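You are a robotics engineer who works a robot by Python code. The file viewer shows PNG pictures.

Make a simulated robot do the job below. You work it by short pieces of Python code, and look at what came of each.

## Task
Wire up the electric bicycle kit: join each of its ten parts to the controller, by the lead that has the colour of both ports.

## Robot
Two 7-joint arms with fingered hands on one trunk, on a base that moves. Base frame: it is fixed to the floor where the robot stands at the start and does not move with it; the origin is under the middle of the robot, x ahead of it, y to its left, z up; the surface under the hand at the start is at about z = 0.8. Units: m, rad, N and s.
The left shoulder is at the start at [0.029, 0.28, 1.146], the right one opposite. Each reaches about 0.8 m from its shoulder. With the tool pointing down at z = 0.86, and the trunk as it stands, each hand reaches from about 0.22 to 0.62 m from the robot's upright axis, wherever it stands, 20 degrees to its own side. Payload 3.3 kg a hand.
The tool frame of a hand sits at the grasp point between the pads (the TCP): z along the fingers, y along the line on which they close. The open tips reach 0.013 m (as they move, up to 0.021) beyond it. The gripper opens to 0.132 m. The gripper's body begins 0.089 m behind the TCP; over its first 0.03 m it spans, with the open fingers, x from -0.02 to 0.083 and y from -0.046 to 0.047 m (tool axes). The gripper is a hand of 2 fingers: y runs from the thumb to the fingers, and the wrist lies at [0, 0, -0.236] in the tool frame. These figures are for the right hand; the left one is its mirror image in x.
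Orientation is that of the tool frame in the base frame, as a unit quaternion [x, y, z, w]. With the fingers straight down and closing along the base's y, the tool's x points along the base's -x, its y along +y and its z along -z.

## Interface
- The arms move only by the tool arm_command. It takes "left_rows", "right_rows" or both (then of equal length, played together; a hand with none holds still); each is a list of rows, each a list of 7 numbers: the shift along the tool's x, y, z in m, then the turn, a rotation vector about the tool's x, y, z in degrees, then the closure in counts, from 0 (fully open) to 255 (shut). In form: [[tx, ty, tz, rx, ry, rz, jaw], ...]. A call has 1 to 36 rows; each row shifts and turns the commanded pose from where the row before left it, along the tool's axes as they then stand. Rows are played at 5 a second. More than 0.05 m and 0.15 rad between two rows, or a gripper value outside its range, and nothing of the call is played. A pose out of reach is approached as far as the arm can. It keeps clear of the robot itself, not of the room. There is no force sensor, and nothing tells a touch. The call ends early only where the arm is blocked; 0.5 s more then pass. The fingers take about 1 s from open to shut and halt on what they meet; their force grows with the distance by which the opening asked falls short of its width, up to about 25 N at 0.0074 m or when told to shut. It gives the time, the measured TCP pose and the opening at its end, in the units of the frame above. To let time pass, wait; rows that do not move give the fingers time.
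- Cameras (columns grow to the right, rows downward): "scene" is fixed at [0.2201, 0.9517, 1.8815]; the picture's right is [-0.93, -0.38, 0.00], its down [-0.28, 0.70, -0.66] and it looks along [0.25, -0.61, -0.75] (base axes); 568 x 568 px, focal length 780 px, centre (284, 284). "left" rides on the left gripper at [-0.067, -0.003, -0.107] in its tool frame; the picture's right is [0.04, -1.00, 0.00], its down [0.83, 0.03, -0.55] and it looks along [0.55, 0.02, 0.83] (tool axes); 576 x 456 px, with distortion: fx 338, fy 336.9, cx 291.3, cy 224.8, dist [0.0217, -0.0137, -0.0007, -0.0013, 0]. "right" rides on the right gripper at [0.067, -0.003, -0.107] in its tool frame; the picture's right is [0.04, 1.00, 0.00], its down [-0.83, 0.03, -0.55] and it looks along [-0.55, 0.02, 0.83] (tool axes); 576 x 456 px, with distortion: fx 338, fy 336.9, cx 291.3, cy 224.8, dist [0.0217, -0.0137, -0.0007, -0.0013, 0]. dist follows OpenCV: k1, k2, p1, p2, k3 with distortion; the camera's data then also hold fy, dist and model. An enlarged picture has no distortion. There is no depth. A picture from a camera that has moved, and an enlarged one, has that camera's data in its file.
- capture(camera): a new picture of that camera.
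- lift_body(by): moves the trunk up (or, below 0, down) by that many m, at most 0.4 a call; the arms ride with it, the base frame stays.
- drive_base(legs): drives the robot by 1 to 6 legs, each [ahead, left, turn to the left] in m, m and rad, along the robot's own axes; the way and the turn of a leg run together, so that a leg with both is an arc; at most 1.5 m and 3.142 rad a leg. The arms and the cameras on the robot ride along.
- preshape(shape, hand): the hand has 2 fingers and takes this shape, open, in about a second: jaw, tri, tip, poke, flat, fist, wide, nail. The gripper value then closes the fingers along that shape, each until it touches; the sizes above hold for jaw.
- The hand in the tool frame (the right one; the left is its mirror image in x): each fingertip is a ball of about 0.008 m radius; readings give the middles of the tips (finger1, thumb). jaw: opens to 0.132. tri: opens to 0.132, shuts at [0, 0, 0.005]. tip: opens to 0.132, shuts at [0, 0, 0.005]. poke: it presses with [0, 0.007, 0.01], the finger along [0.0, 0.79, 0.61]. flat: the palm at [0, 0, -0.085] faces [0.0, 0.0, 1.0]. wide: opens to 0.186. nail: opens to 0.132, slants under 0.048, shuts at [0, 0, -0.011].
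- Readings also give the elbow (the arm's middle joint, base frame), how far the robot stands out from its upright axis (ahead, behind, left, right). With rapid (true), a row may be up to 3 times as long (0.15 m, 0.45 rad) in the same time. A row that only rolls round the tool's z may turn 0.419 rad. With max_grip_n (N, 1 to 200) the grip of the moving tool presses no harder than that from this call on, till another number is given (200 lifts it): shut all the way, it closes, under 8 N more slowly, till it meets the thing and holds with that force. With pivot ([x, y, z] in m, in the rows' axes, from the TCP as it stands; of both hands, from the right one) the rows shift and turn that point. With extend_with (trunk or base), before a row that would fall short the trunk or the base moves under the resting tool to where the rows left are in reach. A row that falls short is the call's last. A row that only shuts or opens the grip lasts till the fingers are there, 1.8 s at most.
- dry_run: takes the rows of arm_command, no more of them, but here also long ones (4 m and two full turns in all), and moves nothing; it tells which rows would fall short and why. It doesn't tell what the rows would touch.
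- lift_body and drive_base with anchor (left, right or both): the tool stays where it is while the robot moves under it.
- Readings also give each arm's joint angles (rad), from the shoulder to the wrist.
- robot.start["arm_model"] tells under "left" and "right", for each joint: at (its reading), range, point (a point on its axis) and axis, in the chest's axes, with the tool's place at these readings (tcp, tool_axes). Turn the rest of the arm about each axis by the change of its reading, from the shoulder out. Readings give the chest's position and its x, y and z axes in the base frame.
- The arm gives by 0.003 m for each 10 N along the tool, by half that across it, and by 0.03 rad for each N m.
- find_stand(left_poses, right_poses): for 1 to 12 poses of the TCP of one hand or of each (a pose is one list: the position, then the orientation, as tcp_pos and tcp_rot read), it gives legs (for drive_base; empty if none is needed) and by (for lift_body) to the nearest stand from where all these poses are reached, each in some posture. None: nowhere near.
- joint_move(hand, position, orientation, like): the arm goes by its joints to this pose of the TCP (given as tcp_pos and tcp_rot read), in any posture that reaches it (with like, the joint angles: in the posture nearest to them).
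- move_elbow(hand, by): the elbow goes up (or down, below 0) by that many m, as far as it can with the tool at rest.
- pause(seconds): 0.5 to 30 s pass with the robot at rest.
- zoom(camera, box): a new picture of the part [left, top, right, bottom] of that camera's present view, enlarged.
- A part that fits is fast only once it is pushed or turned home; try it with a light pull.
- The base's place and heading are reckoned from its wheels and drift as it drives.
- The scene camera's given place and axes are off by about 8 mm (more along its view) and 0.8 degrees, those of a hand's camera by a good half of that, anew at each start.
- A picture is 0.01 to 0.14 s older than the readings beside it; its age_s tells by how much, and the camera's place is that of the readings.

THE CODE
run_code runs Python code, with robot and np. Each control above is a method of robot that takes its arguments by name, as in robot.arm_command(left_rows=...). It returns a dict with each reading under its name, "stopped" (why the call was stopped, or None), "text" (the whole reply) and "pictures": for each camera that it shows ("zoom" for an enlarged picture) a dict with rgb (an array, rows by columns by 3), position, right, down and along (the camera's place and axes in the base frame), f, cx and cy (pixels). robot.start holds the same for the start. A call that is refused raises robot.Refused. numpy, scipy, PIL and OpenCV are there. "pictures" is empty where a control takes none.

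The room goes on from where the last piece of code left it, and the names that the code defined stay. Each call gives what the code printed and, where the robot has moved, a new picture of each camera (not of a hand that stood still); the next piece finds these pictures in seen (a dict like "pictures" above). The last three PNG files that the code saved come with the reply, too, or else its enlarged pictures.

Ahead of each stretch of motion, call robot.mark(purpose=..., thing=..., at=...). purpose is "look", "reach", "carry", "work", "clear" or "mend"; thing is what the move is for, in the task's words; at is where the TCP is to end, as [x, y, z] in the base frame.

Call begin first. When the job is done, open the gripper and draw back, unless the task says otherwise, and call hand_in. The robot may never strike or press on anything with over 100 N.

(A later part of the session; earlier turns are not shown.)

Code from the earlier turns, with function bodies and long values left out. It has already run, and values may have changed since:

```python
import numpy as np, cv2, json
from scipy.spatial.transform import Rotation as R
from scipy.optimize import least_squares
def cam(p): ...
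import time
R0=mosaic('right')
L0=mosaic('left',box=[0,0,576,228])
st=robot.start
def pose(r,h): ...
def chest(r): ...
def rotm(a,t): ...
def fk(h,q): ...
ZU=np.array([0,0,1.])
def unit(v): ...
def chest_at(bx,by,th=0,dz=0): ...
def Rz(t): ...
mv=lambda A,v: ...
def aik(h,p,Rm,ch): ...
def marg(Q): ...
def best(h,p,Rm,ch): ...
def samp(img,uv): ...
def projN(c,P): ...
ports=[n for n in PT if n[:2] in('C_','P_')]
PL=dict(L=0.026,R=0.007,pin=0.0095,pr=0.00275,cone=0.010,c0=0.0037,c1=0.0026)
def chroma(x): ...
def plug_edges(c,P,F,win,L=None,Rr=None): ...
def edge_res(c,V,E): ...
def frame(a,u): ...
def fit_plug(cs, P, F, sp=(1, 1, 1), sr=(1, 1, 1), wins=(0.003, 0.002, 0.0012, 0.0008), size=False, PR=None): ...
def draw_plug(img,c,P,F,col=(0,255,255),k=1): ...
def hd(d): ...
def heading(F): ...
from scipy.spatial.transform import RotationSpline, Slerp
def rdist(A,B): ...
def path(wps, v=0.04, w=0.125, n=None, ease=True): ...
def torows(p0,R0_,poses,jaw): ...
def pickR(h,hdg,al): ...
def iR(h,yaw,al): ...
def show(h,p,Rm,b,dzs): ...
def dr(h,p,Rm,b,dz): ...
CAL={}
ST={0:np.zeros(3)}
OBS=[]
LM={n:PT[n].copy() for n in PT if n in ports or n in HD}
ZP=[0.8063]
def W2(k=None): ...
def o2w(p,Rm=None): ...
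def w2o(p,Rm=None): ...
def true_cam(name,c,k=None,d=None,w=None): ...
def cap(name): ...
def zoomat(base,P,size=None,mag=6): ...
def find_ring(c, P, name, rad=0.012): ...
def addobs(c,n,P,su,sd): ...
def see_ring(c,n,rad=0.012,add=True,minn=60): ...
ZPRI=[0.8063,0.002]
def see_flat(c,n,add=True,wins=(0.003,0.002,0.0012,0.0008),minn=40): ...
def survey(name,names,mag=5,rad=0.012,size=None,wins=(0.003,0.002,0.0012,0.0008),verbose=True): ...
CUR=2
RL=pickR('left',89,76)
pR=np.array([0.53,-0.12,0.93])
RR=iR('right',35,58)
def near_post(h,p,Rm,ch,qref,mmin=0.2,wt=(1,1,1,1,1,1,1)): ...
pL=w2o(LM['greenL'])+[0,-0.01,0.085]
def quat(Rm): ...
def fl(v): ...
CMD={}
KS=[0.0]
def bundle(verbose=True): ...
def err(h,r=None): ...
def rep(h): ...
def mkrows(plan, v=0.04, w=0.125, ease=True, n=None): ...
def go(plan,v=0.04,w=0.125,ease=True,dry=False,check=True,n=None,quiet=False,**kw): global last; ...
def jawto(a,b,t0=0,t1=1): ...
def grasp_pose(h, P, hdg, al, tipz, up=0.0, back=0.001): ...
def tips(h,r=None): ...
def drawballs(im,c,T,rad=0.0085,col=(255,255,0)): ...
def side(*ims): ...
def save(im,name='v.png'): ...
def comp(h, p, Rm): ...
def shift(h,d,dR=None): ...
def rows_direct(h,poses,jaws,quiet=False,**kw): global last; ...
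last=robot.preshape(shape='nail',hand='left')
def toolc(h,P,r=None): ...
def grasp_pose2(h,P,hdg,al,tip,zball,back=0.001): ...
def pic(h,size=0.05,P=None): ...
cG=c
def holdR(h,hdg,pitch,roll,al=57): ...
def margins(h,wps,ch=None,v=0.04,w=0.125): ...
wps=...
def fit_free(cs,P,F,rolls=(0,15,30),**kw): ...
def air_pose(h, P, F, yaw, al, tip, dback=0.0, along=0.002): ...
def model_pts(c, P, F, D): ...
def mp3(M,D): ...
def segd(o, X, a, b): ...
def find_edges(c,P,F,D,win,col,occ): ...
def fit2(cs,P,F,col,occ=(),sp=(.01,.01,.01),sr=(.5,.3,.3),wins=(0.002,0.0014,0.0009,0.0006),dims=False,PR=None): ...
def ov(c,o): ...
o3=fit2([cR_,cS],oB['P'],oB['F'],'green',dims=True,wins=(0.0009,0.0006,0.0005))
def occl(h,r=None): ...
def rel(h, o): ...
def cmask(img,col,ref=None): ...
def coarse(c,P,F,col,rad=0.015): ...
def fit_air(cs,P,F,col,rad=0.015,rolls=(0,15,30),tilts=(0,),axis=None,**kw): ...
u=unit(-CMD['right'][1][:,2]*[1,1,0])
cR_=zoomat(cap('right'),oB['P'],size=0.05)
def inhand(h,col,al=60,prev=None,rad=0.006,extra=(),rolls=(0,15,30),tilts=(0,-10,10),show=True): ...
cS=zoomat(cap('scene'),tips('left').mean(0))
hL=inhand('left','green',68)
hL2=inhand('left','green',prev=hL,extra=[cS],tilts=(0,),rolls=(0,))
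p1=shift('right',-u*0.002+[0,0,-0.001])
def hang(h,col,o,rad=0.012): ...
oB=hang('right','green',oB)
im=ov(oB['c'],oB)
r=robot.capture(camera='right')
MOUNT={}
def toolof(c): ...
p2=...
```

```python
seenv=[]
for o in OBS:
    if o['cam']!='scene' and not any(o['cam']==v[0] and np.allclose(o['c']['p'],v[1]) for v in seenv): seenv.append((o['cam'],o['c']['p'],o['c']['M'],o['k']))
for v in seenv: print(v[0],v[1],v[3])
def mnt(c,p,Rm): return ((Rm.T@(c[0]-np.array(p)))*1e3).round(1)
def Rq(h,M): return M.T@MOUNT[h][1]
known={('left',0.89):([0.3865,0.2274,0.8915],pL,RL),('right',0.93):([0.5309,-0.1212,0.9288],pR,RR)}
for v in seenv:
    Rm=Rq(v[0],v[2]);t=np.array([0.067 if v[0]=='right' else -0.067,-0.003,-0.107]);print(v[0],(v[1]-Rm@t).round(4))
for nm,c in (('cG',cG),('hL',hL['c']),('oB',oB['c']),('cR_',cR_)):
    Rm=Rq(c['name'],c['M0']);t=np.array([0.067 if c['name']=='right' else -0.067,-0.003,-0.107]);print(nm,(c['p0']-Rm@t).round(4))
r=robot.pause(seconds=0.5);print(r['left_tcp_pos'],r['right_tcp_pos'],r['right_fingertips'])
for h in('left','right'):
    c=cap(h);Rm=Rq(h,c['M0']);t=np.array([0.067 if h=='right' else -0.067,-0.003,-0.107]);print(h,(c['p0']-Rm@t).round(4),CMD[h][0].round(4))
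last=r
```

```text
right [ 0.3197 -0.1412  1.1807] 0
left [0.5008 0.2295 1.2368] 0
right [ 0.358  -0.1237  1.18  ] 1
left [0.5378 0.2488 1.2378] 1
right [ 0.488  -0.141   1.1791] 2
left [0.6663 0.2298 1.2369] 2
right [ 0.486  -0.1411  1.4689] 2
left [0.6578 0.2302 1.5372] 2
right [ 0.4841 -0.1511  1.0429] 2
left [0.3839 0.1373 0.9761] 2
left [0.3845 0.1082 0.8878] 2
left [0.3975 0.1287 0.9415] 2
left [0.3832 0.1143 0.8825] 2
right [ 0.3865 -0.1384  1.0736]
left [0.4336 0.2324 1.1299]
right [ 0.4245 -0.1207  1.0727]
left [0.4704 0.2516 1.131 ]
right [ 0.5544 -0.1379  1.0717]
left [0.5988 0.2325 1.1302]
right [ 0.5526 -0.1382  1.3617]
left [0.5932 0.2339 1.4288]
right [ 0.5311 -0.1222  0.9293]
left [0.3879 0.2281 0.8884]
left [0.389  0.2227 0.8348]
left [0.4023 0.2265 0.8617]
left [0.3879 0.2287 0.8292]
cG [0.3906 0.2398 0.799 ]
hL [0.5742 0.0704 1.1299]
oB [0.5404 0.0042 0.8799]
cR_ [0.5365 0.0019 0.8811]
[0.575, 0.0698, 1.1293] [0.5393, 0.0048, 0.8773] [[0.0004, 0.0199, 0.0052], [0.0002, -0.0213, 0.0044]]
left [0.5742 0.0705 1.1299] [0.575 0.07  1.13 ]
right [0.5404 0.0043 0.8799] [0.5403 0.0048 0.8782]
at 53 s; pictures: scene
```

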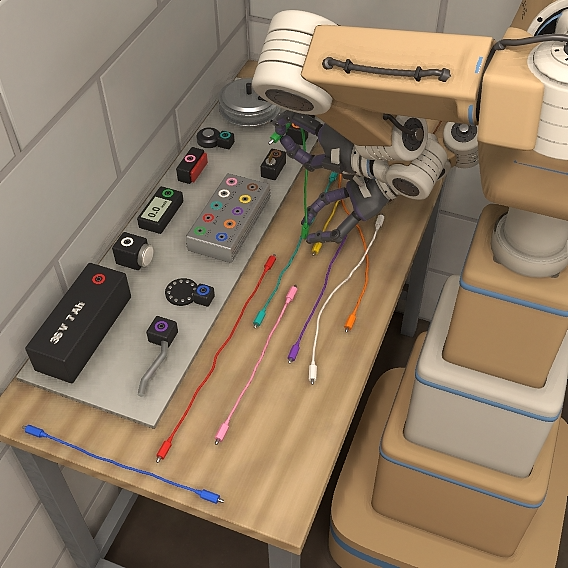

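```python
Mn=np.array([[0.041,0.9992,0],[-0.8325,0.0340,-0.553],[-0.5525,0.0228,0.833]]);U,_,Vt=np.linalg.svd(Mn);Mn=U@Vt
Ml=np.array([[0.041,-0.9992,0],[0.8325,0.0340,-0.553],[0.5525,0.0228,0.833]]);U,_,Vt=np.linalg.svd(Ml);Ml=U@Vt
MOUNT={'right':(np.array([0.067,-0.003,-0.107]),Mn),'left':(np.array([-0.067,-0.003,-0.107]),Ml)}
def toolw(c): return o2w(*toolof(c))
def tipsc(c,r=None):
    h=c['name'];r=r or last;T=np.array(r[h+'_fingertips']);T[:,0]=0;T[:,2]=-0.011 if r[h+'_shape']=='nail' else 0.005
    p,Rm=toolw(c);return p+T@Rm.T
def occl(c):
    h=c['name'];p,Rm=toolw(c);sl=np.radians(70 if last[h+'_shape']=='nail' else 40)
    return [(t,t+0.03*(sg*np.sin(sl)*Rm[:,1]-np.cos(sl)*Rm[:,2]),0.0088) for t,sg in zip(tipsc(c),(1,-1))]
def rel(o):
    c=o['c'];p,Rm=toolw(c);a=o['F'][:,0];u=unit(-Rm[:,2]+a*(a@Rm[:,2]));d=o['P']-tipsc(c).mean(0)
    roll=np.degrees(np.arctan2(u@o['F'][:,2],u@o['F'][:,1]));roll=(roll+22.5)%45-22.5
    o['Pt']=Rm.T@(o['P']-p);o['Ft']=Rm.T@o['F'];o['al']=np.degrees(np.arccos(a@Rm[:,2]))
    return 'along %.1f tohand %.1f side %.1f mm; alpha %.1f sidetilt %.1f roll %.1f; n %d/%d rms %.2f'%(d@a*1e3,d@u*1e3,o['Pt'][1]*1e3,o['al'],np.degrees(np.arcsin(a@Rm[:,1])),roll,o['n'],o['N'],o['rms'])
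def hang(h,col,o,rad=0.012):
    c=zoomat(cap(h),o['P'],size=0.05);n=fit_air([c],o['P'],o['F'],col,rad=rad,rolls=(0,15,30),occ=occl(c));n['c']=c;print(n['P'].round(4),rel(n));return n
def inhand(h,col,al=60,prev=None,rad=0.006,rolls=(0,15,30),tilts=(0,-10,10),show=True):
    base=cap(h);p,Rm=toolw(base);cdir=Rm[:,0]*(1 if h=='right' else -1)
    if prev is None:
        a=np.cos(np.radians(al))*Rm[:,2]-np.sin(np.radians(al))*cdir;F=frame(a,-Rm[:,2]);P=tipsc(base).mean(0)+a*0.002-F[:,1]*0.002
    else: P,F=p+Rm@prev['Pt'],Rm@prev['Ft']
    c=zoomat(base,P,size=0.045);p,Rm2=toolw(c)
    o=fit_air([c],P,F,col,rad=rad,rolls=rolls,tilts=tilts,axis=Rm[:,1],occ=occl(c));o['c']=c;t=rel(o)
    if show: print(h,t)
    return o
oB=hang('right','green',oB);hL=inhand('left','green',77,tilts=(0,6))
im=ov(oB['c'],oB);drawballs(im,oB['c'],tipsc(oB['c']),0.008);im2=ov(hL['c'],hL);drawballs(im2,hL['c'],tipsc(hL['c']),0.008);save(side(im,im2))
```

```text
[0.551  0.0075 0.8737] along 3.6 tohand -6.0 side 0.7 mm; alpha 52.9 sidetilt -0.7 roll 4.7; n 97/150 rms 0.11
left along 1.9 tohand -5.8 side -1.8 mm; alpha 77.7 sidetilt 0.7 roll -2.4; n 85/112 rms 0.10
at 53 s; pictures: v.png
```

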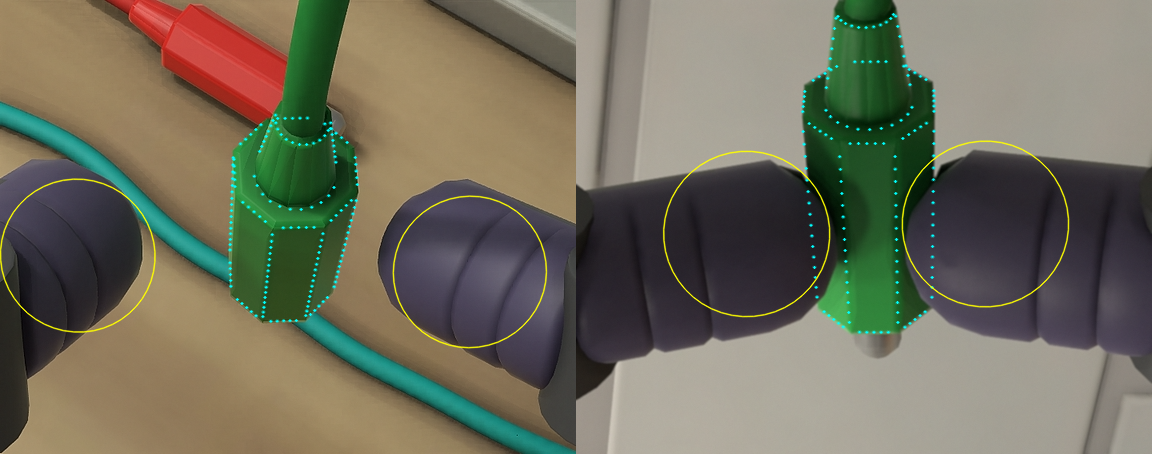

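```python
from scipy.sparse import lil_matrix
def fit_ball(c,T,away,r0=0.008):
    T=np.array(T);lg=np.log(cv2.GaussianBlur(c['rgb'].astype(np.float32),(0,0),1.0)+25)
    for win in(0.003,0.002,0.0012):
        d=unit(T-c['p']);F=frame(d,away);th=np.radians(np.linspace(-80,80,33));Dv=np.outer(np.cos(th),F[:,1])+np.outer(np.sin(th),F[:,2]);rr=r0+np.linspace(-win,win,41)
        pr=samp(lg,projN(c,T+Dv[:,None,:]*rr[None,:,None]));g=np.nan_to_num(np.linalg.norm(np.gradient(pr,axis=1),axis=2));j=g.argmax(1);ok=(j>0)&(j<40)
        A=np.c_[np.cos(th),np.sin(th)][ok];b=rr[j][ok]-r0
        o=least_squares(lambda x:(A@x-b)*1e3,[0,0],loss='cauchy',f_scale=0.3,x_scale=1e-3);T=T+F[:,1:]@o.x
    return T,float(np.median(np.abs(o.fun)))
TOBS=[];ims=[]
Lo=true_cam('left',L0,k=0);Ro=true_cam('right',R0,k=0)
def tipobs(c,Tt,sl,k):
    w=ST[k];p,Rm=toolof(c);Q=rotm(ZU,w[2]);p=Q@p+[w[0],w[1],0];Rm=Q@Rm;out=[]
    for t,sg in zip(Tt,(1,-1)):
        T,e=fit_ball(c,p+Rm@np.array(t),Rm@np.array([0,-sg*np.sin(sl),np.cos(sl)])-(Rm@[0,sg*0.7,0]));q=c['M']@(T-c['p']);out.append(T)
        TOBS.append(dict(cam=c['name'],t=np.array(t),q=q));print(c['name'],((T-p)@Rm*1e3-np.array(t)*1e3).round(1),round(e,2))
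    return out
T=tipobs(Ro,[[0,0.074,0.005],[0,-0.075,0.005]],0,0);im=Ro['rgb'].copy();drawballs(im,Ro,T,0.008);ims.append(np.hstack([im[600:1000,150:550],im[650:1050,1750:2150]]))
T=tipobs(oB['c'],[[0,0.0200,0.005],[0,-0.021,0.005]],0.6,2);im=oB['c']['rgb'].copy();drawballs(im,oB['c'],T,0.008);ims.append(im)
T=tipobs(Lo,[[0,0.074,0.005],[0,-0.075,0.005]],0,0);im=Lo['rgb'].copy();drawballs(im,Lo,T,0.008);ims.append(np.hstack([im[600:912,200:600],im[600:912,1750:2150]]))
save(side(*ims))
```

```text
right [ 0.6 -1.6  1.4] 0.06
right [ 1.3 -0.8  0.2] 0.1
right [ 1.  -1.6  0.9] 0.06
right [ 1.1 -1.6  0.4] 0.08
left [ 1.5  0.3 -1. ] 0.11
left [ 1.4 -0.7 -1.1] 0.1
at 53 s; pictures: none, as the robot has not moved
```

```python
VO={}
def vkey(o): return (o['cam'],o['k'])+tuple(np.round(o['c']['p'],3)) if o['cam']!='scene' else None
def bundle(verbose=True):
    ns=sorted({o['n'] for o in OBS});ks=sorted(k for k in ST if k>0);cn=['scene','right','left'];vs=sorted({vkey(o) for o in OBS if o['cam']!='scene'})
    x0=np.r_[np.concatenate([CAL[c] for c in cn]),ZP[0],KS[0],np.concatenate([ST[k] for k in ks]),np.concatenate([LM[n] for n in ns]),np.concatenate([VO.get(v,np.zeros(6)) for v in vs])]
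    iW=20;iP=iW+3*len(ks);iV=iP+3*len(ns)
    ci=np.array([cn.index(o['cam']) for o in OBS]);ki=np.array([0 if o['cam']=='scene' or o['k']==0 else 1+ks.index(o['k']) for o in OBS]);ni=np.array([ns.index(o['n']) for o in OBS]);vi=np.array([0 if o['cam']=='scene' else 1+vs.index(vkey(o)) for o in OBS])
    p0=np.array([o['c']['p'] for o in OBS]);M0=np.array([o['c']['M'] for o in OBS]);q=np.array([o['q'] for o in OBS]);su=np.array([o['su'] for o in OBS]);sd=np.array([o['sd'] for o in OBS])
    U,_,Vt=np.linalg.svd(M0);M0=U@Vt
    def basis(q):
        e3=q/np.linalg.norm(q,axis=1)[:,None];e1=np.cross([0,1,0],e3);e1/=np.linalg.norm(e1,axis=1)[:,None];return np.stack([e1,np.cross(e3,e1),e3],1)
    B=basis(q);Cm=np.array([n[:2]=='C_' for n in ns]);Tm=np.array([n[:2] not in('C_','P_') for n in ns])
    tq=np.array([t['q'] for t in TOBS]);tB=basis(tq);tc=np.array([cn.index(t['cam']) for t in TOBS]);tn=np.array([MOUNT[t['cam']][1]@(t['t']-MOUNT[t['cam']][0]) for t in TOBS])
    def un(x): return x[:18].reshape(3,6),x[18],np.r_[np.zeros(3),x[iW:iP]].reshape(-1,3),x[iP:iV].reshape(-1,3),np.r_[np.zeros(6),x[iV:]].reshape(-1,6)
    def raw(x):
        D,zp,Wk,P,V=un(x);w=Wk[ki];Po=mv(Rz(-w[:,2]),P[ni]-np.c_[w[:,:2],0*w[:,0]]);d=D[ci]+V[vi]
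        return mv(B,mv(R.from_rotvec(d[:,3:]).as_matrix(),mv(M0,Po-p0)-d[:,:3])-q*(1+x[19]))
    def f(x):
        D,zp,Wk,P,V=un(x);r=(raw(x)/np.c_[su,su,sd]).ravel();r=np.sign(r)*2*np.sqrt(np.log1p((r/2)**2))
        t=mv(tB,mv(R.from_rotvec(D[tc,3:]).as_matrix(),tn-D[tc,:3])-tq)[:,:2].ravel()/0.0005
        return np.r_[r,t,x[19]/0.003,D[0,:3]/0.006,D[0,3:]/0.009,D[1:,:3].ravel()/0.003,D[1:,3:].ravel()/0.005,(P[Cm,2]-P[Cm,2].mean())/1e-4,(P[Tm,2]-zp)/2e-4,(zp-ZPRI[0])/ZPRI[1],(np.diff(Wk,axis=0)/[0.004,0.004,0.005]).ravel(),(V[1:]/np.r_[[0.0008]*3,[0.0025]*3]).ravel()]
    x=x0.copy()
    for it in range(6):
        f0=f(x);J=np.stack([(f(x+np.eye(1,len(x),i)[0]*1e-6)-f0)/1e-6 for i in range(len(x))],1);H=J.T@J;dx=-np.linalg.solve(H,J.T@f0);x=x+dx
        if np.abs(dx).max()<5e-5: break
    D,zp,Wk,P,V=un(x)
    for i,c in enumerate(cn): CAL[c]=D[i].copy()
    for i,k in enumerate(ks): ST[k]=Wk[i+1].copy()
    for i,n in enumerate(ns): LM[n]=P[i].copy()
    for i,v in enumerate(vs): VO[v]=V[i+1].copy()
    ZP[0]=zp;KS[0]=x[19]
    if verbose:
        sg=np.sqrt(np.diag(np.linalg.inv(H)));print('cost',round((f(x)**2).sum()/2,1),'n',len(OBS),'zp %.4f'%zp,'zc %.4f'%P[Cm,2].mean(),'ks %.4f'%KS[0],'stance',(ST[CUR]*1e3).round(1))
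        if verbose>1:
            for i in (0,1,2): print(' ',cn[i],(D[i]*1e3).round(1),'+-',(sg[6*i:6*i+6]*1e3).round(1))
            print(' view offsets rms',(V[1:].std(0)*1e3).round(1))
    return raw(x)
ZPRI=[0.8061,0.001]
t0=time.time();rr=bundle(2);print(time.time()-t0)
oB=hang('right','green',oB);hL=inhand('left','green',77,tilts=(0,))
im=ov(oB['c'],oB);drawballs(im,oB['c'],tipsc(oB['c']),0.008);im2=ov(hL['c'],hL);drawballs(im2,hL['c'],tipsc(hL['c']),0.008);save(side(im,im2))
for n in ports: print(n,LM[n].round(4),end='; ')
```

```text
cost 27.9 n 156 zp 0.8062 zc 0.8523 ks 0.0020 stance [ 1.1 -0.1 -0.5]
  scene [  5.1  -1.8   6.5   6.9  -2.8 -13.3] +- [2.7 1.8 1.7 1.2 1.9 1.7]
  right [ 1.2  4.4  5.1 -1.2 -1.3  6.3] +- [0.3 0.3 0.5 1.6 1.6 1.6]
  left [ 0.2  4.5 -3.8 -0.1 -8.  -5.6] +- [0.5 0.4 0.5 1.9 1.8 1.7]
 view offsets rms [0.3 0.3 0.4 0.7 0.8 0.8]
0.7940340042114258
[0.5506 0.0066 0.8735] along 3.8 tohand -5.0 side 2.3 mm; alpha 52.8 sidetilt -0.9 roll 5.1; n 97/152 rms 0.11
left along 1.3 tohand -7.4 side -1.6 mm; alpha 77.6 sidetilt 0.7 roll -2.8; n 81/113 rms 0.10
C_blue [0.6951 0.0581 0.8523]; C_brown [ 0.6951 -0.0862  0.8523]; C_green [0.7391 0.0581 0.8523]; C_orange [0.6951 0.0221 0.8524]; C_pink [ 0.7392 -0.0861  0.8524]; C_purple [ 0.6952 -0.0141  0.8524]; C_red [0.7391 0.022  0.8523]; C_teal [ 0.7391 -0.014   0.8523]; C_white [ 0.7392 -0.05    0.8523]; C_yellow [ 0.6952 -0.05    0.8524]; P_blue [0.678  0.1763 0.8383]; P_brown [ 0.6932 -0.2044  0.8445]; P_green [ 0.8483 -0.023   0.8402]; P_orange [ 0.6832 -0.2995  0.8526]; P_pink [ 0.8483 -0.1242  0.8482]; P_purple [0.708  0.2765 0.8421]; P_red [0.8379 0.2468 0.8776]; P_teal [ 0.8183 -0.2294  0.8384]; P_white [0.8473 0.1363 0.8581]; P_yellow [ 0.7783 -0.3595  0.8626];
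at 53 s; pictures: v.png
```

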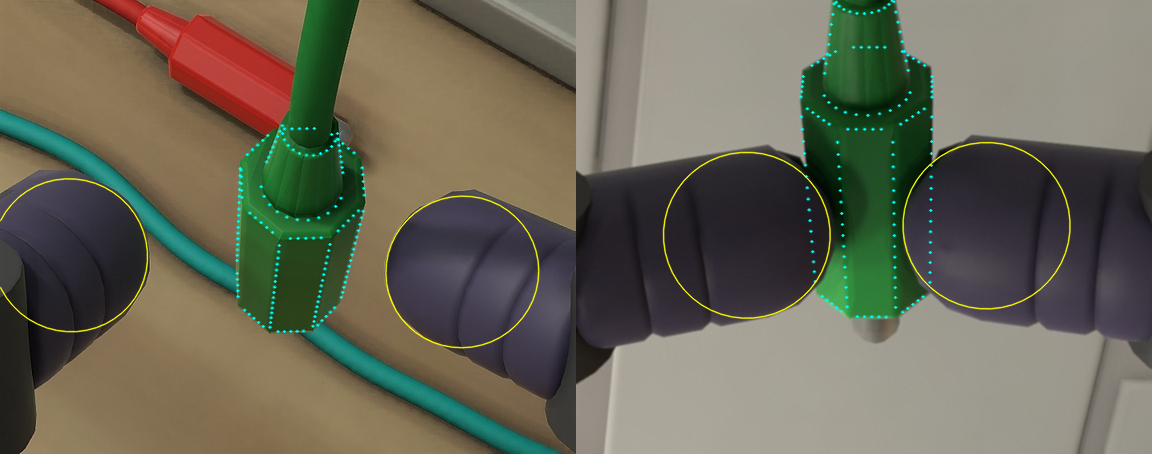

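```python
def center(o,tohand,along,side=-0.0005):
    c=o['c'];p,Rm=toolw(c);a=o['F'][:,0];u=unit(-Rm[:,2]+a*(a@Rm[:,2]));T=tipsc(c).mean(0);T=T+Rm[:,1]*(side-(T-p)@Rm[:,1])
    return W2()[1].T@(o['P']-u*tohand-a*along-T)
d=center(oB,0.002,0.002);print(d)
go({'right':([shift('right',d)],None)},v=0.005,check=False)
oB=hang('right','green',oB);oB=hang('right','green',oB)
im=ov(oB['c'],oB);drawballs(im,oB['c'],tipsc(oB['c']),0.008);save(im)
```

```text
[ 0.00753041  0.00130862 -0.00140459]
right t 53.8 p [0.5488, 0.0072, 0.8769] err mm/mrad [0.9 1.1 0.1] [-2. -1. -1.] w 0.0234 marg 0.46 stop None
[0.5503 0.0069 0.8745] along 1.9 tohand 2.1 side -1.4 mm; alpha 52.9 sidetilt -1.1 roll 5.6; n 117/153 rms 0.08
[0.5503 0.0068 0.8747] along 1.7 tohand 2.2 side -1.4 mm; alpha 52.9 sidetilt -1.1 roll 5.9; n 117/148 rms 0.08
at 54 s; pictures: scene, right, v.png
```

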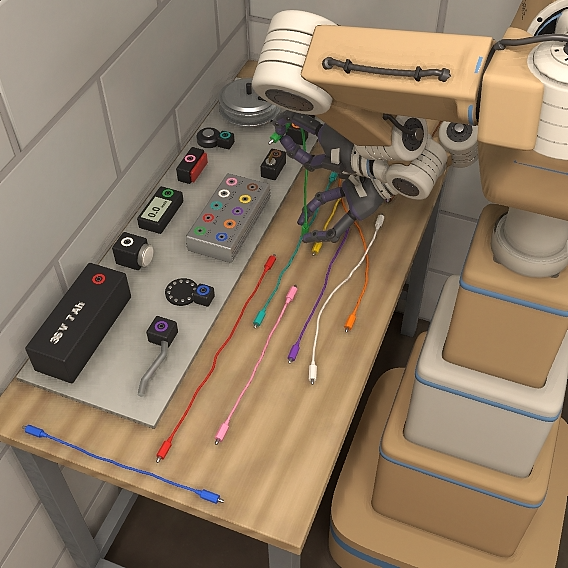

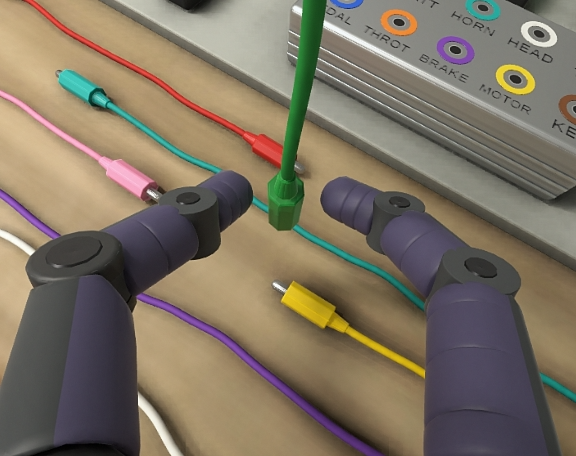

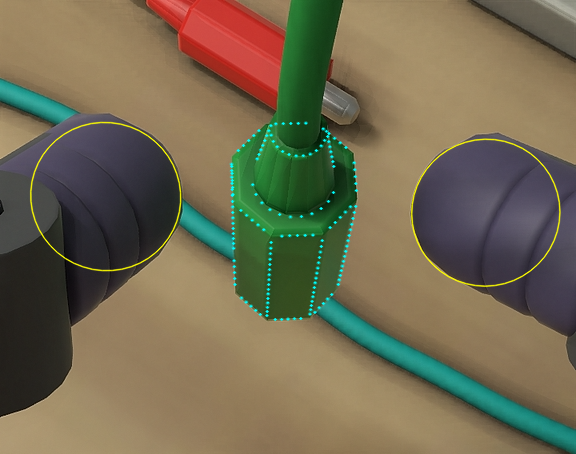

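```python
rows_direct('right',[CMD['right']],[255],max_grip_n=4)
print(last['right_fingertips'])
hR=inhand('right','green',prev=oB,tilts=(0,));hR=inhand('right','green',prev=hR,tilts=(0,))
im=ov(hR['c'],hR);drawballs(im,hR['c'],tipsc(hR['c']),0.008);save(im)
```

```text
right t 55.1 p [0.5483, 0.0074, 0.8769] err mm/mrad [0.4 1.3 0.1] [-5.  5.  1.] w 0.0077 marg 0.46 stop None
[[-0.0002, 0.0128, 0.0052], [-0.0007, -0.0117, 0.0052]]
right along 1.4 tohand 2.4 side 0.7 mm; alpha 52.9 sidetilt -1.8 roll 4.7; n 87/129 rms 0.11
right along 1.3 tohand 2.4 side 0.7 mm; alpha 52.9 sidetilt -1.8 roll 3.9; n 94/129 rms 0.12
at 55 s; pictures: scene, right, v.png
```

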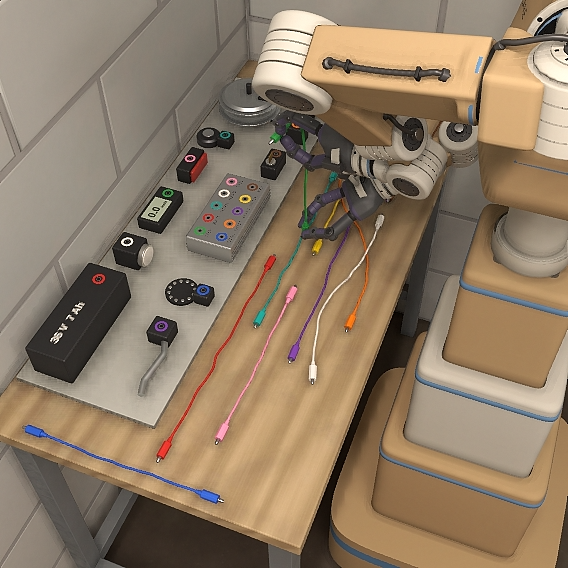

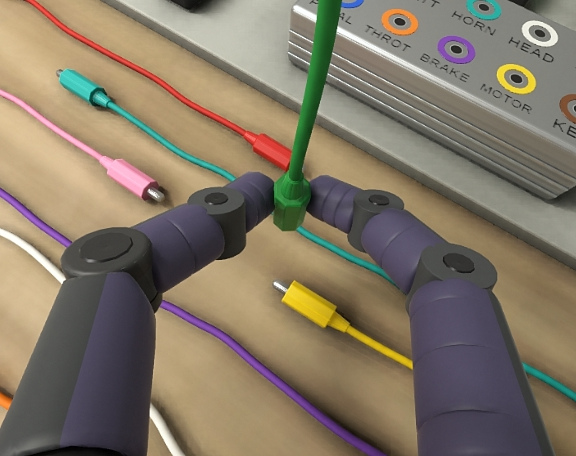

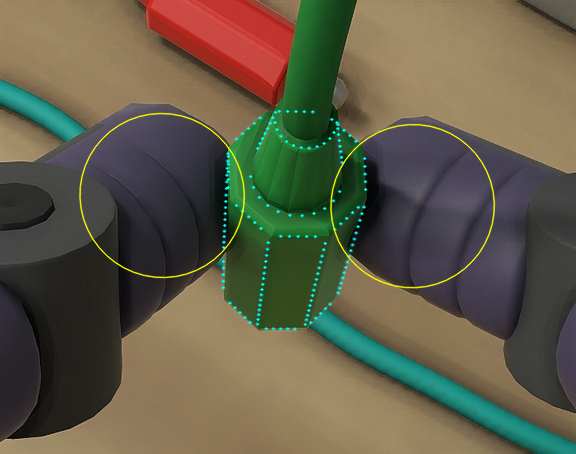

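```python
def ins_pose(h,o,tip,yaw,tilt=0):
    # tool pose (odometry frame) that puts the held plug's front face centre at tip, pin straight down
    a=o['Ft'][:,0];zt=np.array([0,0,1.]);Ft=frame(a,-zt);sg=1 if h=='left' else -1;y=np.radians(yaw);u=np.array([-np.cos(y),sg*np.sin(y),0])
    Fw=frame(-ZU*np.cos(np.radians(tilt))+u*np.sin(np.radians(tilt)),u);Rm=Fw@Ft.T
    return w2o(np.array(tip)-Rm@(o['Pt']+a*PL['L']/2),Rm)
cL_=ins_pose('left',hL,[0.69,0.13,0.94],35);cR=ins_pose('right',hR,[0.72,-0.04,0.94],22)
mL=(np.array([0.62,0.12,1.06]),Slerp([0,1],R.from_matrix([CMD['left'][1],cL_[1]]))(0.4).as_matrix());mR=(np.array([0.60,-0.015,0.925]),cR[1])
print(cL_[0],cR[0],last['left_joint angles'],last['left_elbow'])
go({'left':([mL,cL_],None),'right':([mR,cR],None)},dry=True)
for dz in(0.29,0.15,0.02):
    ch=chest_at(0.16,0,0,dz)
    print(dz,[np.round(x,2) if x is not None else x for x in best('left',*cL_,ch)],[np.round(x,2) if x is not None else x for x in best('right',*cR,ch)])
print(show('right',*ins_pose('right',hR,LM['P_green'],22),(0.16,0,0),[0,0.03,0.06,0.09]),show('left',*ins_pose('left',hL,LM['C_green'],35),(0.16,0,0),[0,0.03,0.06,0.09,0.15]))
```

```text
[0.69241627 0.12984005 0.95183576] [ 0.71710948 -0.03941913  0.95720793] [1.47, -0.072, -2.541, 2.039, -0.283, -1.874, 3.023] [0.4717, 0.2403, 1.3841]
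12 rows; ['left hand would fall short: row 1, 2, 3, 4, 5, 6, 7, 8, 9, 10, 11, 12 (row 1: joint 3, 7 at its end (1 is at the shoulder); short by 0.008 m and 0.035 rad; another posture of the arm reaches the last pose; with extend_with the robot looks for a place from which the rows are in reach)']
Traceback (most recent call last):
  File "code55", line 12, in <module>
    ch=chest_at(0.16,0,0,dz)
  File "code9", line 16, in chest_at
    Rz=rotm(ZU,th); return np.array([bx,by,0])+Rz@np.array([0.0145,0,1.1445+dz]),Rz@cR
                                                                                 ~~^~~
ValueError: setting an array element with a sequence. The requested array has an inhomogeneous shape after 2 dimensions. The detected shape was (2, 3) + inhomogeneous part.
at 55 s; pictures: scene
```

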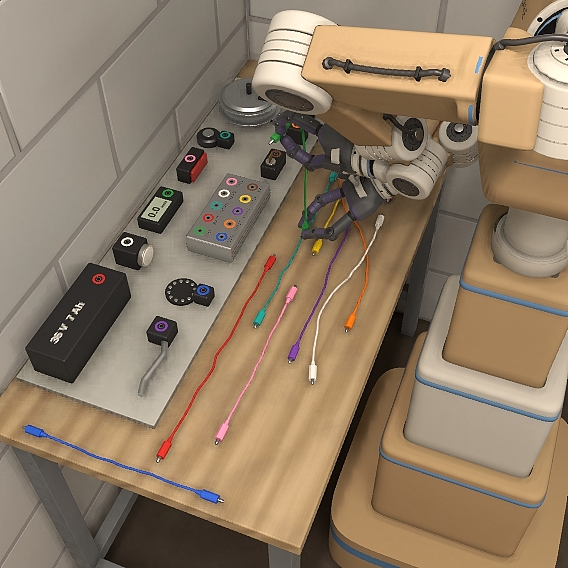

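```python
carR=cR;carL=cL_;cR=chest(st)[1]
def chest_at(bx,by,th=0,dz=0):
    Q=rotm(ZU,th);pit=max(0,0.045*(1-dz/0.3));return np.array([bx,by,0])+Q@np.array([0.0095-0.012*dz,0,1.1455+dz]),Q@rotm(np.array([0,1.,0]),pit)
ch=chest(last)
def listq(h,p,Rm,ch,step=0.3):
    Q,E=aik(h,p,Rm,ch);keep=[]
    for i in np.argsort(Q[:,2]):
        if all(np.abs(Q[i]-Q[j]).max()>step for j in keep): keep.append(i);print('  ',Q[i].round(2),'%.2f'%marg(Q[i]),E[i].round(2))
listq('left',*CMD['left'],ch)
for wp in wps[:2]: print(wp[0]);listq('left',*wp,ch,0.45)
print('carry');listq('left',*carL,ch,0.45)
```

```text
[ 1.28  0.09 -2.22  1.99 -0.92 -1.9  -3.  ] 0.00 [0.46 0.28 1.34]
   [ 1.15  0.14 -2.03  1.95 -1.25 -1.96 -2.89] 0.05 [0.44 0.3  1.3 ]
   [ 0.45  0.31 -1.71  1.93  1.45 -0.59  0.31] 0.02 [0.3  0.34 1.18]
   [ 0.2   0.3  -1.38  1.96  1.16 -0.48  0.23] 0.30 [0.25 0.34 1.16]
   [-0.03  0.21 -1.07  1.99  0.88 -0.39  0.13] 0.52 [0.19 0.32 1.15]
   [-0.24  0.04 -0.77  2.01  0.56 -0.33  0.  ] 0.44 [0.13 0.27 1.15]
   [-0.4  -0.18 -0.51  2.02  0.24 -0.29 -0.13] 0.22 [0.1  0.21 1.17]
[0.43 0.2  0.94]
   [ 1.35 -0.01 -2.55  2.05 -1.04 -0.97 -2.55] 0.02 [0.46 0.26 1.35]
   [ 1.04  0.34 -2.04  2.01 -1.37 -1.14 -2.87] 0.10 [0.42 0.35 1.28]
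   [ 0.31  0.57 -1.61  2.03  1.21 -1.42  0.44] 0.26 [0.26 0.41 1.19]
   [ 0.33  0.65 -1.55  2.07  0.72 -1.43  0.87] 0.45 [0.26 0.43 1.2 ]
   [ 0.31  0.69 -1.42  2.09  0.24 -1.43  1.25] 0.43 [0.26 0.44 1.21]
   [ 0.29  0.69 -1.28  2.09 -0.24 -1.43  1.61] 0.43 [0.26 0.44 1.21]
   [ 0.41  0.53 -1.18  2.   -1.45 -1.41  2.7 ] 0.02 [0.3 0.4 1.2]
   [ 0.29  0.64 -1.16  2.07 -0.72 -1.43  1.99] 0.45 [0.27 0.43 1.2 ]
   [-0.14  0.24 -0.97  2.    1.45 -1.2  -0.45] 0.02 [0.16 0.32 1.15]
   [-0.41 -0.17 -0.48  2.04  1.12 -1.01 -0.8 ] 0.23 [0.1  0.22 1.17]
[0.48 0.14 1.05]
   [ 1.27  0.13 -2.54  2.2  -0.2  -1.88  2.86] 0.02 [0.45 0.3  1.33]
   [ 1.08  0.3  -2.23  2.19 -0.68 -1.9   2.97] 0.03 [0.43 0.34 1.29]
   [-0.01  0.4  -1.44  2.15  1.45 -0.62 -0.01] 0.02 [0.19 0.36 1.16]
   [-0.36  0.26 -0.98  2.18  1.   -0.53 -0.09] 0.33 [0.1  0.33 1.16]
   [-0.64 -0.03 -0.58  2.2   0.52 -0.47 -0.21] 0.31 [0.03 0.25 1.19]
carry
   [ 0.6   0.22 -1.77  0.51  0.76  0.25  2.94] 0.06 [0.34 0.32 1.19]
   [ 0.49  0.28 -1.3   0.71  0.44  0.39  2.5 ] 0.50 [0.33 0.33 1.19]
   [ 0.38  0.25 -0.82  0.78  0.04  0.44  2.06] 0.65 [0.31 0.33 1.18]
   [ 0.33  0.13 -0.33  0.72 -0.4   0.4   1.58] 0.53 [0.3  0.31 1.17]
   [ 0.38  0.02  0.16  0.51 -0.76  0.25  1.09] 0.42 [0.32 0.29 1.18]
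   [ 0.52 -0.17  1.47  0.31 -0.88 -0.62  0.07] 0.23 [0.33 0.26 1.19]
   [ 0.64 -0.31  1.92  0.55 -0.72 -0.99 -0.27] 0.09 [0.35 0.22 1.2 ]
   [ 0.82 -0.34  2.25  0.73 -0.36 -1.2  -0.74] 0.06 [0.38 0.2  1.23]
   [ 0.92 -0.29  2.4   0.78  0.08 -1.25 -1.21] 0.11 [0.4  0.22 1.25]
at 55 s; pictures: none, as the robot has not moved
```

```python
def trace(h,q0,q1,ch,o=None,n=9):
    out=[]
    for x in np.linspace(q0,q1,n):
        p,Rm,pts,_=fk(h,x);p=ch[0]+ch[1]@p;Rm=ch[1]@Rm;out.append((p,Rm))
        print(p.round(2),'z',Rm[:,2].round(2),'a',(Rm@o['Ft'][:,0]).round(2) if o else '','wrist',(ch[0]+ch[1]@pts[5]).round(2),'dist to other %.2f'%np.linalg.norm(p-CMD['right' if h=='left' else 'left'][0]))
    return out
q0=np.array(last['left_joint angles'])
for tip in ([0.60,0.12,0.98],[0.66,0.10,0.96]):
    tp=ins_pose('left',hL,tip,35)
    q,m,e=near_post('left',*tp,ch,q0,0.3);print(q.round(2),m)
    tr=trace('left',q0,q,ch,hL)
```

```text
[ 0.7   0.52 -2.11  1.32  1.   -0.19  2.68] 0.3242203264127026
[0.57 0.07 1.13] z [ 0.95 -0.23 -0.19] a [ 0.39  0.88 -0.27] wrist [0.35 0.13 1.18] dist to other 0.26
[0.57 0.07 1.07] z [ 0.9  -0.18 -0.4 ] a [ 0.21  0.87 -0.45] wrist [0.35 0.11 1.16] dist to other 0.20
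[0.56 0.06 1.02] z [ 0.81 -0.19 -0.55] a [ 0.04  0.8  -0.61] wrist [0.37 0.11 1.15] dist to other 0.15
[0.55 0.05 0.98] z [ 0.73 -0.25 -0.64] a [-0.11  0.67 -0.73] wrist [0.38 0.11 1.14] dist to other 0.12
[0.56 0.04 0.97] z [ 0.68 -0.35 -0.65] a [-0.21  0.52 -0.83] wrist [0.4  0.12 1.12] dist to other 0.09
[0.57 0.04 0.96] z [ 0.67 -0.44 -0.59] a [-0.25  0.35 -0.9 ] wrist [0.41 0.14 1.1 ] dist to other 0.09
[0.58 0.05 0.96] z [ 0.71 -0.51 -0.49] a [-0.22  0.2  -0.95] wrist [0.42 0.17 1.08] dist to other 0.10
[0.6  0.08 0.98] z [ 0.76 -0.55 -0.36] a [-0.14  0.07 -0.99] wrist [0.42 0.21 1.06] dist to other 0.13
[0.61 0.12 0.99] z [ 0.8  -0.56 -0.21] a [ 0.  0. -1.] wrist [0.42 0.25 1.04] dist to other 0.17
[ 0.6   0.37 -1.74  0.98  0.72  0.05  2.69] 0.31115903062941896
[0.57 0.07 1.13] z [ 0.95 -0.23 -0.19] a [ 0.39  0.88 -0.27] wrist [0.35 0.13 1.18] dist to other 0.26
[0.57 0.05 1.07] z [ 0.9 -0.2 -0.4] a [ 0.22  0.86 -0.46] wrist [0.36 0.1  1.17] dist to other 0.20
[0.57 0.03 1.02] z [ 0.81 -0.22 -0.54] a [ 0.05  0.77 -0.63] wrist [0.38 0.08 1.15] dist to other 0.15
[ 0.57 -0.    0.99] z [ 0.73 -0.3  -0.62] a [-0.09  0.64 -0.76] wrist [0.4  0.07 1.14] dist to other 0.12
[ 0.59 -0.02  0.98] z [ 0.68 -0.4  -0.62] a [-0.18  0.47 -0.86] wrist [0.43 0.08 1.12] dist to other 0.11
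[ 0.61 -0.02  0.97] z [ 0.68 -0.49 -0.55] a [-0.22  0.3  -0.93] wrist [0.45 0.1  1.1 ] dist to other 0.12
[0.64 0.   0.97] z [ 0.71 -0.54 -0.45] a [-0.2   0.15 -0.97] wrist [0.47 0.13 1.08] dist to other 0.13
[0.66 0.05 0.97] z [ 0.76 -0.56 -0.33] a [-0.12  0.04 -0.99] wrist [0.48 0.18 1.05] dist to other 0.15
[0.67 0.1  0.97] z [ 0.8  -0.56 -0.21] a [ 0.  0. -1.] wrist [0.48 0.23 1.02] dist to other 0.18
at 55 s; pictures: none, as the robot has not moved
```

```python
carL=ins_pose('left',hL,[0.68,0.13,0.945],35)
wL=[(np.array([0.595,0.115,1.05]),tr[2][1]),(np.array([0.63,0.125,0.995]),tr[5][1]),carL]
wR=[(np.array([0.59,-0.02,0.915]),CMD['right'][1]),carR]
print(margins('left',wL),margins('right',wR))
go({'left':(wL,None),'right':(wR,None)},v=0.03,w=0.1,dry=True)
rows,ps=mkrows({'left':(wL,None),'right':(wR,None)},0.03,0.1);print([round(float(np.linalg.norm(a[0]-b[0])),2) for a,b in zip(ps['left'],ps['right'])])
```

```text
[-2, 0.52, 0.52, 0.54, 0.56, 0.58, 0.61, 0.65, 0.7, 0.77, 0.86, 0.88, 0.85, 0.77, 0.72] [0.56, 0.63, 0.66, 0.64, 0.58, 0.54, 0.33]
18 rows; ['left hand would fall short: row 6, 7, 8, 9 (row 6: joint 3, 7 at its end (1 is at the shoulder); short by 0.016 m and 0.105 rad; another posture of the arm reaches the last pose; with extend_with the robot looks for a place from which the rows are in reach)']
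[0.26, 0.24, 0.22, 0.21, 0.2, 0.19, 0.19, 0.18, 0.18, 0.18, 0.17, 0.17, 0.17, 0.17, 0.17, 0.17, 0.17, 0.17]
at 55 s; pictures: scene
```

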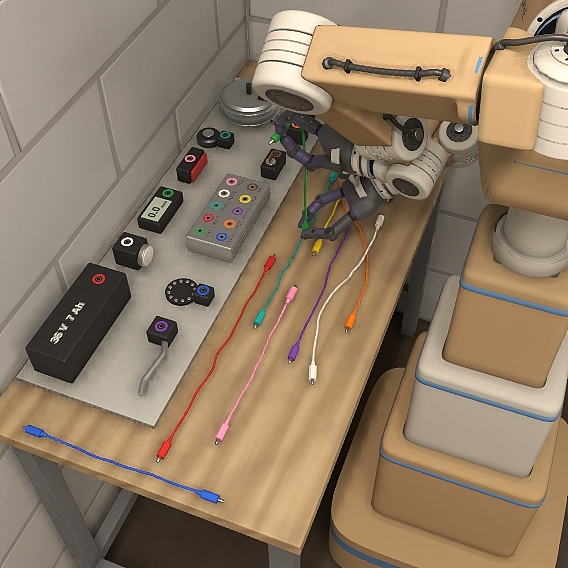

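```python
for r1,r2,y1 in [(0.15,0.25,0.115),(-0.15,-0.25,0.115),(0.25,0.45,0.10),(-0.25,-0.45,0.10),(0,0,0.07)]:
    wL=[(np.array([0.595,y1,1.05]),tr[2][1]@rotm(ZU,r1)),(np.array([0.63,y1+0.005,0.995]),tr[5][1]@rotm(ZU,r2)),carL]
    print(r1,r2,y1,end=' ');ok=go({'left':(wL,None),'right':(wR,None)},v=0.03,w=0.1,dry=True)
    if ok: break
```

```text
0.15 0.25 0.115 18 rows; ['left hand would fall short: row 5, 6, 7, 8 (row 5: joint 3, 7 at its end (1 is at the shoulder); short by 0.011 m and 0.052 rad; another posture of the arm reaches the last pose; with extend_with the robot looks for a place from which the rows are in reach)']
-0.15 -0.25 0.115 20 rows; ['left hand would fall short: row 5, 8, 10 (row 5: joint 3, 7 at its end (1 is at the shoulder); short by 0.017 m and 0.105 rad; another posture of the arm reaches the last pose; with extend_with the robot looks for a place from which the rows are in reach)']
0.25 0.45 0.1 18 rows; ['left hand would fall short: row 6, 7, 8, 9, 10, 11, 12, 13, 14, 15, 16, 17 (row 6: joint 3, 7 at its end (1 is at the shoulder); short by 0.016 m and 0.087 rad; another posture of the arm reaches the last pose; with extend_with the robot looks for a place from which the rows are in reach)']
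-0.25 -0.45 0.1 23 rows; ok
at 55 s; pictures: scene
```

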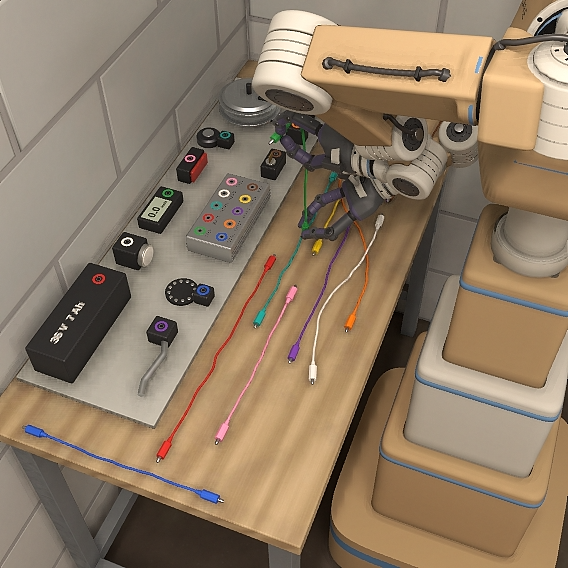

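```python
robot.mark(purpose='carry',thing='green lead',at=fl(carR[0]))
go({'left':(wL,None),'right':(wR,None)},v=0.03,w=0.1,check=False)
print(last['left_joint angles'],last['right_joint angles'],last['left_fingertips'],last['right_fingertips'])
hL=inhand('left','green',prev=hL,tilts=(0,8));hR=inhand('right','green',prev=hR,tilts=(0,-10,10))
save(side(ov(hL['c'],hL),ov(hR['c'],hR)))
```

```text
left t 61.2 p [0.6828, 0.1282, 0.9558] err mm/mrad [ 0.4 -1.6 -1. ] [-0.  3.  5.] w 0.0054 marg 0.37 stop None
right t 61.2 p [0.72, -0.038, 0.9579] err mm/mrad [2.9 1.4 0.7] [-4. -1.  3.] w 0.0075 marg 0.43 stop None
[0.522, 0.353, -1.517, 0.845, 0.599, 0.241, 2.627] [0.473, 0.024, -0.871, 1.028, 0.103, -0.51, 2.026] [[-0.0004, 0.01, -0.0106], [-0.0003, -0.0115, -0.0121]] [[-0.0002, 0.0128, 0.0052], [-0.0007, -0.0117, 0.0052]]
left along 0.4 tohand -6.4 side -1.7 mm; alpha 76.6 sidetilt -0.9 roll 0.5; n 77/107 rms 0.10
right along 1.6 tohand 2.4 side 0.4 mm; alpha 52.8 sidetilt -0.7 roll 3.9; n 103/129 rms 0.08
at 61 s; pictures: scene, right, left, v.png
```

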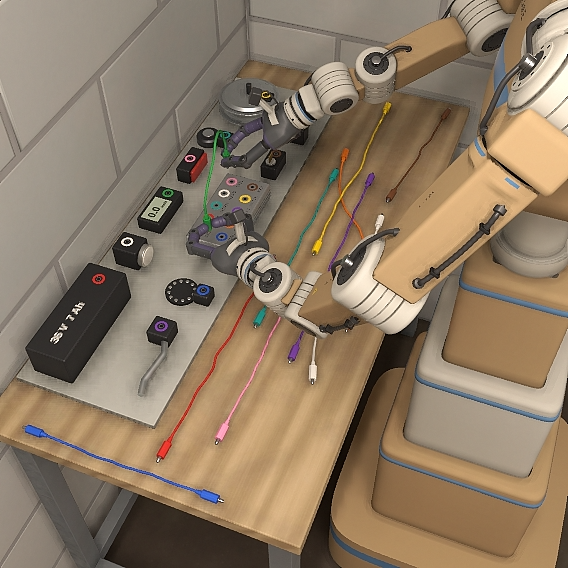

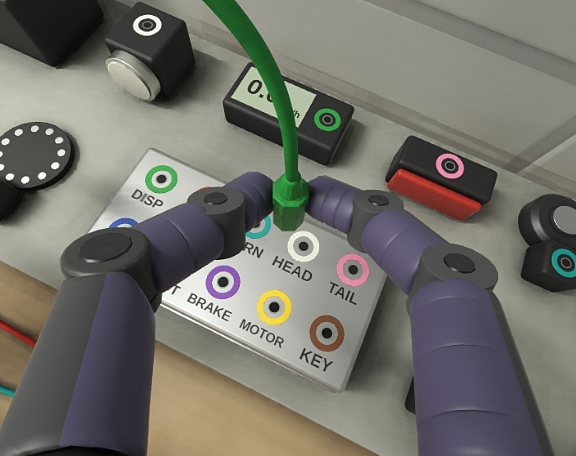

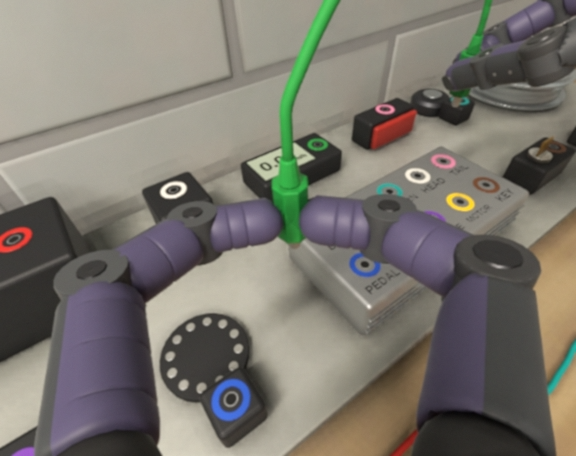

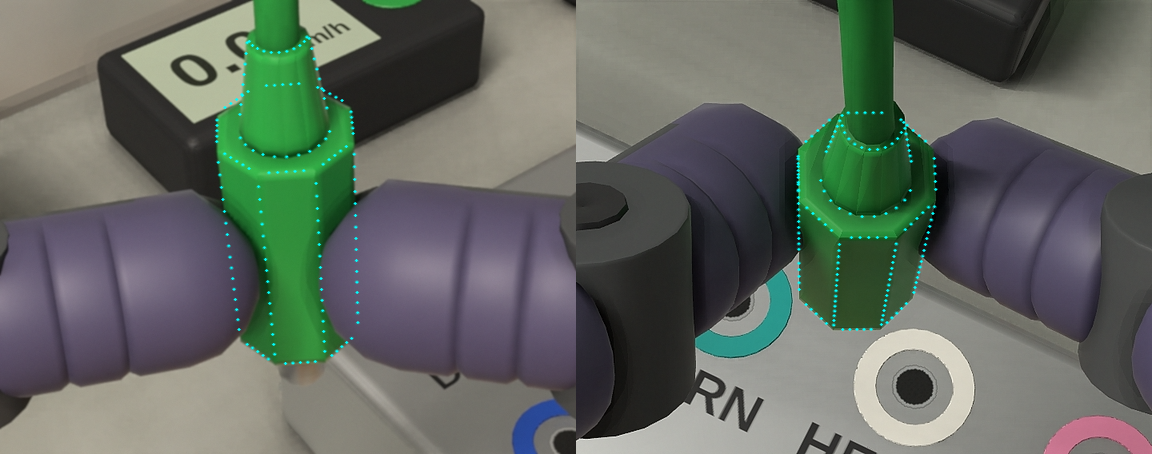

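```python
survey('right',['C_green','C_white','C_pink','C_purple','C_yellow','C_brown','P_green','P_pink','P_white'],mag=5,size=0.06)
survey('left',['P_blue','C_blue','C_pink','C_brown','C_yellow','P_white','P_red','P_green'],mag=5,size=0.06)
rr=bundle(2)
for dz in(0.0,0.04,0.08):
    ch=chest_at(0.164,-0.003,0,dz);print(dz)
    for h,tp in(('left',CMD['left']),('left',ins_pose('left',hL,LM['C_green'],35)),('right',CMD['right']),('right',ins_pose('right',hR,LM['P_green'],22))):
        m,q,e=near_post(h,*tp,ch,np.array(last[h+'_joint angles']))[1],*near_post(h,*tp,ch,np.array(last[h+'_joint angles']))[::2] if len(aik(h,*tp,ch)[0]) else (0,0)
        print('  ',h,round(m,2),np.round(q,2),np.round(e,2))
```

```text
Traceback (most recent call last):
  File "code61", line 8
    m,q,e=near_post(h,*tp,ch,np.array(last[h+'_joint angles']))[1],*near_post(h,*tp,ch,np.array(last[h+'_joint angles']))[::2] if len(aik(h,*tp,ch)[0]) else (0,0)
                                                                                                                               ^^
SyntaxError: invalid syntax
at 61 s; pictures: none, as the robot has not moved
```

```python
survey('right',['C_green','C_white','C_pink','C_purple','C_yellow','C_brown','P_green','P_pink','P_white'],mag=5,size=0.06)
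survey('left',['P_blue','C_blue','C_pink','C_brown','C_yellow','P_white','P_red','P_green'],mag=5,size=0.06)
rr=bundle(2)
def post(h,tp,ch):
    if len(aik(h,*tp,ch)[0])==0: return 'out of reach'
    q,m,e=near_post(h,*tp,ch,np.array(last[h+'_joint angles']));return '%.2f %s elbow %s'%(m,q.round(2),e.round(2))
for dz in(0.0,0.04,0.08):
    ch=chest_at(0.164,-0.003,0,dz);print(dz)
    for h,tp in(('left',CMD['left']),('left',ins_pose('left',hL,LM['C_green'],35)),('right',CMD['right']),('right',ins_pose('right',hR,LM['P_green'],22))): print('  ',h,post(h,tp,ch))
save(np.zeros((8,8,3),np.uint8))
```

```text
right C_green [0.1 1.  0.8] 172 0.03 
right C_white [-0.2  1.4  0.5] 180 0.04 
right C_pink [-0.2  1.5  0.3] 180 0.05 
right C_purple [0.  1.4 0.4] 149 0.05 
right C_yellow [-0.1  1.5  0.4] 180 0.03 
right C_brown [-0.   1.5  0.1] 178 0.02 
right P_green [-0.3  1.3  0.5] 180 0.05 
right P_pink [-0.4  1.5  0.1] 180 0.04 
right P_white [-0.1  0.7  1. ] 167 0.05 
left P_blue [-1.6  2.9 -1.3] 180 0.03 
left C_blue [-1.9  3.3 -1.3] 137 0.04 
left C_pink [-2.4  3.9 -0.8] 166 0.07 
left C_brown [-2.1  3.8 -1.2] 175 0.09 
left C_yellow [-2.1  3.6 -1.1] 175 0.07 
left P_white [-2.   2.8 -1.3] 180 0.07 
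left P_red [-1.8  2.2 -1.8] 145 0.08 
left P_green [-2.5  3.3 -0.9] 155 0.08 
cost 212.5 n 173 zp 0.8063 zc 0.8526 ks 0.0029 stance [ 1.  -0.2 -0.3]
  scene [  5.3  -1.5   5.3   6.5  -2.5 -14.4] +- [2.6 1.7 1.6 1.1 1.7 1.7]
  right [ 1.3  4.4  4.6 -0.8  0.5  5.7] +- [0.3 0.3 0.5 1.4 1.5 1.5]
  left [ 0.4  4.5 -4.   0.4 -7.3 -5.8] +- [0.4 0.4 0.5 1.9 1.5 1.6]
 view offsets rms [0.7 0.4 0.5 1.2 1.8 0.8]
0.0
   left 0.27 [ 0.96  0.92 -1.32  2.07  0.08 -0.52  2.73] elbow [0.35 0.49 1.03]
   left 0.43 [ 0.91  0.52 -1.39  1.55  0.2  -0.36  2.57] elbow [0.39 0.4  0.98]
   right 0.23 [ 0.63 -0.17 -0.43  1.78 -0.08 -1.47  1.73] elbow [ 0.37 -0.22  0.92]
   right 0.26 [ 1.01 -0.14 -0.57  0.77 -0.24 -0.74  2.07] elbow [ 0.44 -0.23  1.  ]
0.04
   left 0.37 [ 0.87  0.88 -1.36  1.99  0.2  -0.44  2.63] elbow [0.35 0.48 1.05]
   left 0.45 [ 0.86  0.47 -1.44  1.41  0.28 -0.26  2.56] elbow [0.39 0.38 1.  ]
   right 0.29 [ 0.57 -0.11 -0.48  1.75 -0.12 -1.35  1.82] elbow [ 0.36 -0.24  0.95]
   right 0.24 [ 1.02 -0.16 -0.65  0.59 -0.2  -0.57  2.1 ] elbow [ 0.44 -0.22  1.05]
0.08
   left 0.42 [ 0.83  0.84 -1.46  1.88  0.32 -0.36  2.58] elbow [0.35 0.47 1.08]
   left 0.42 [ 0.82  0.4  -1.51  1.23  0.36 -0.15  2.58] elbow [0.39 0.36 1.03]
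   right 0.38 [ 0.54 -0.02 -0.56  1.69 -0.16 -1.22  1.95] elbow [ 0.35 -0.26  0.98]
   right out of reach
at 61 s; pictures: v.png
```

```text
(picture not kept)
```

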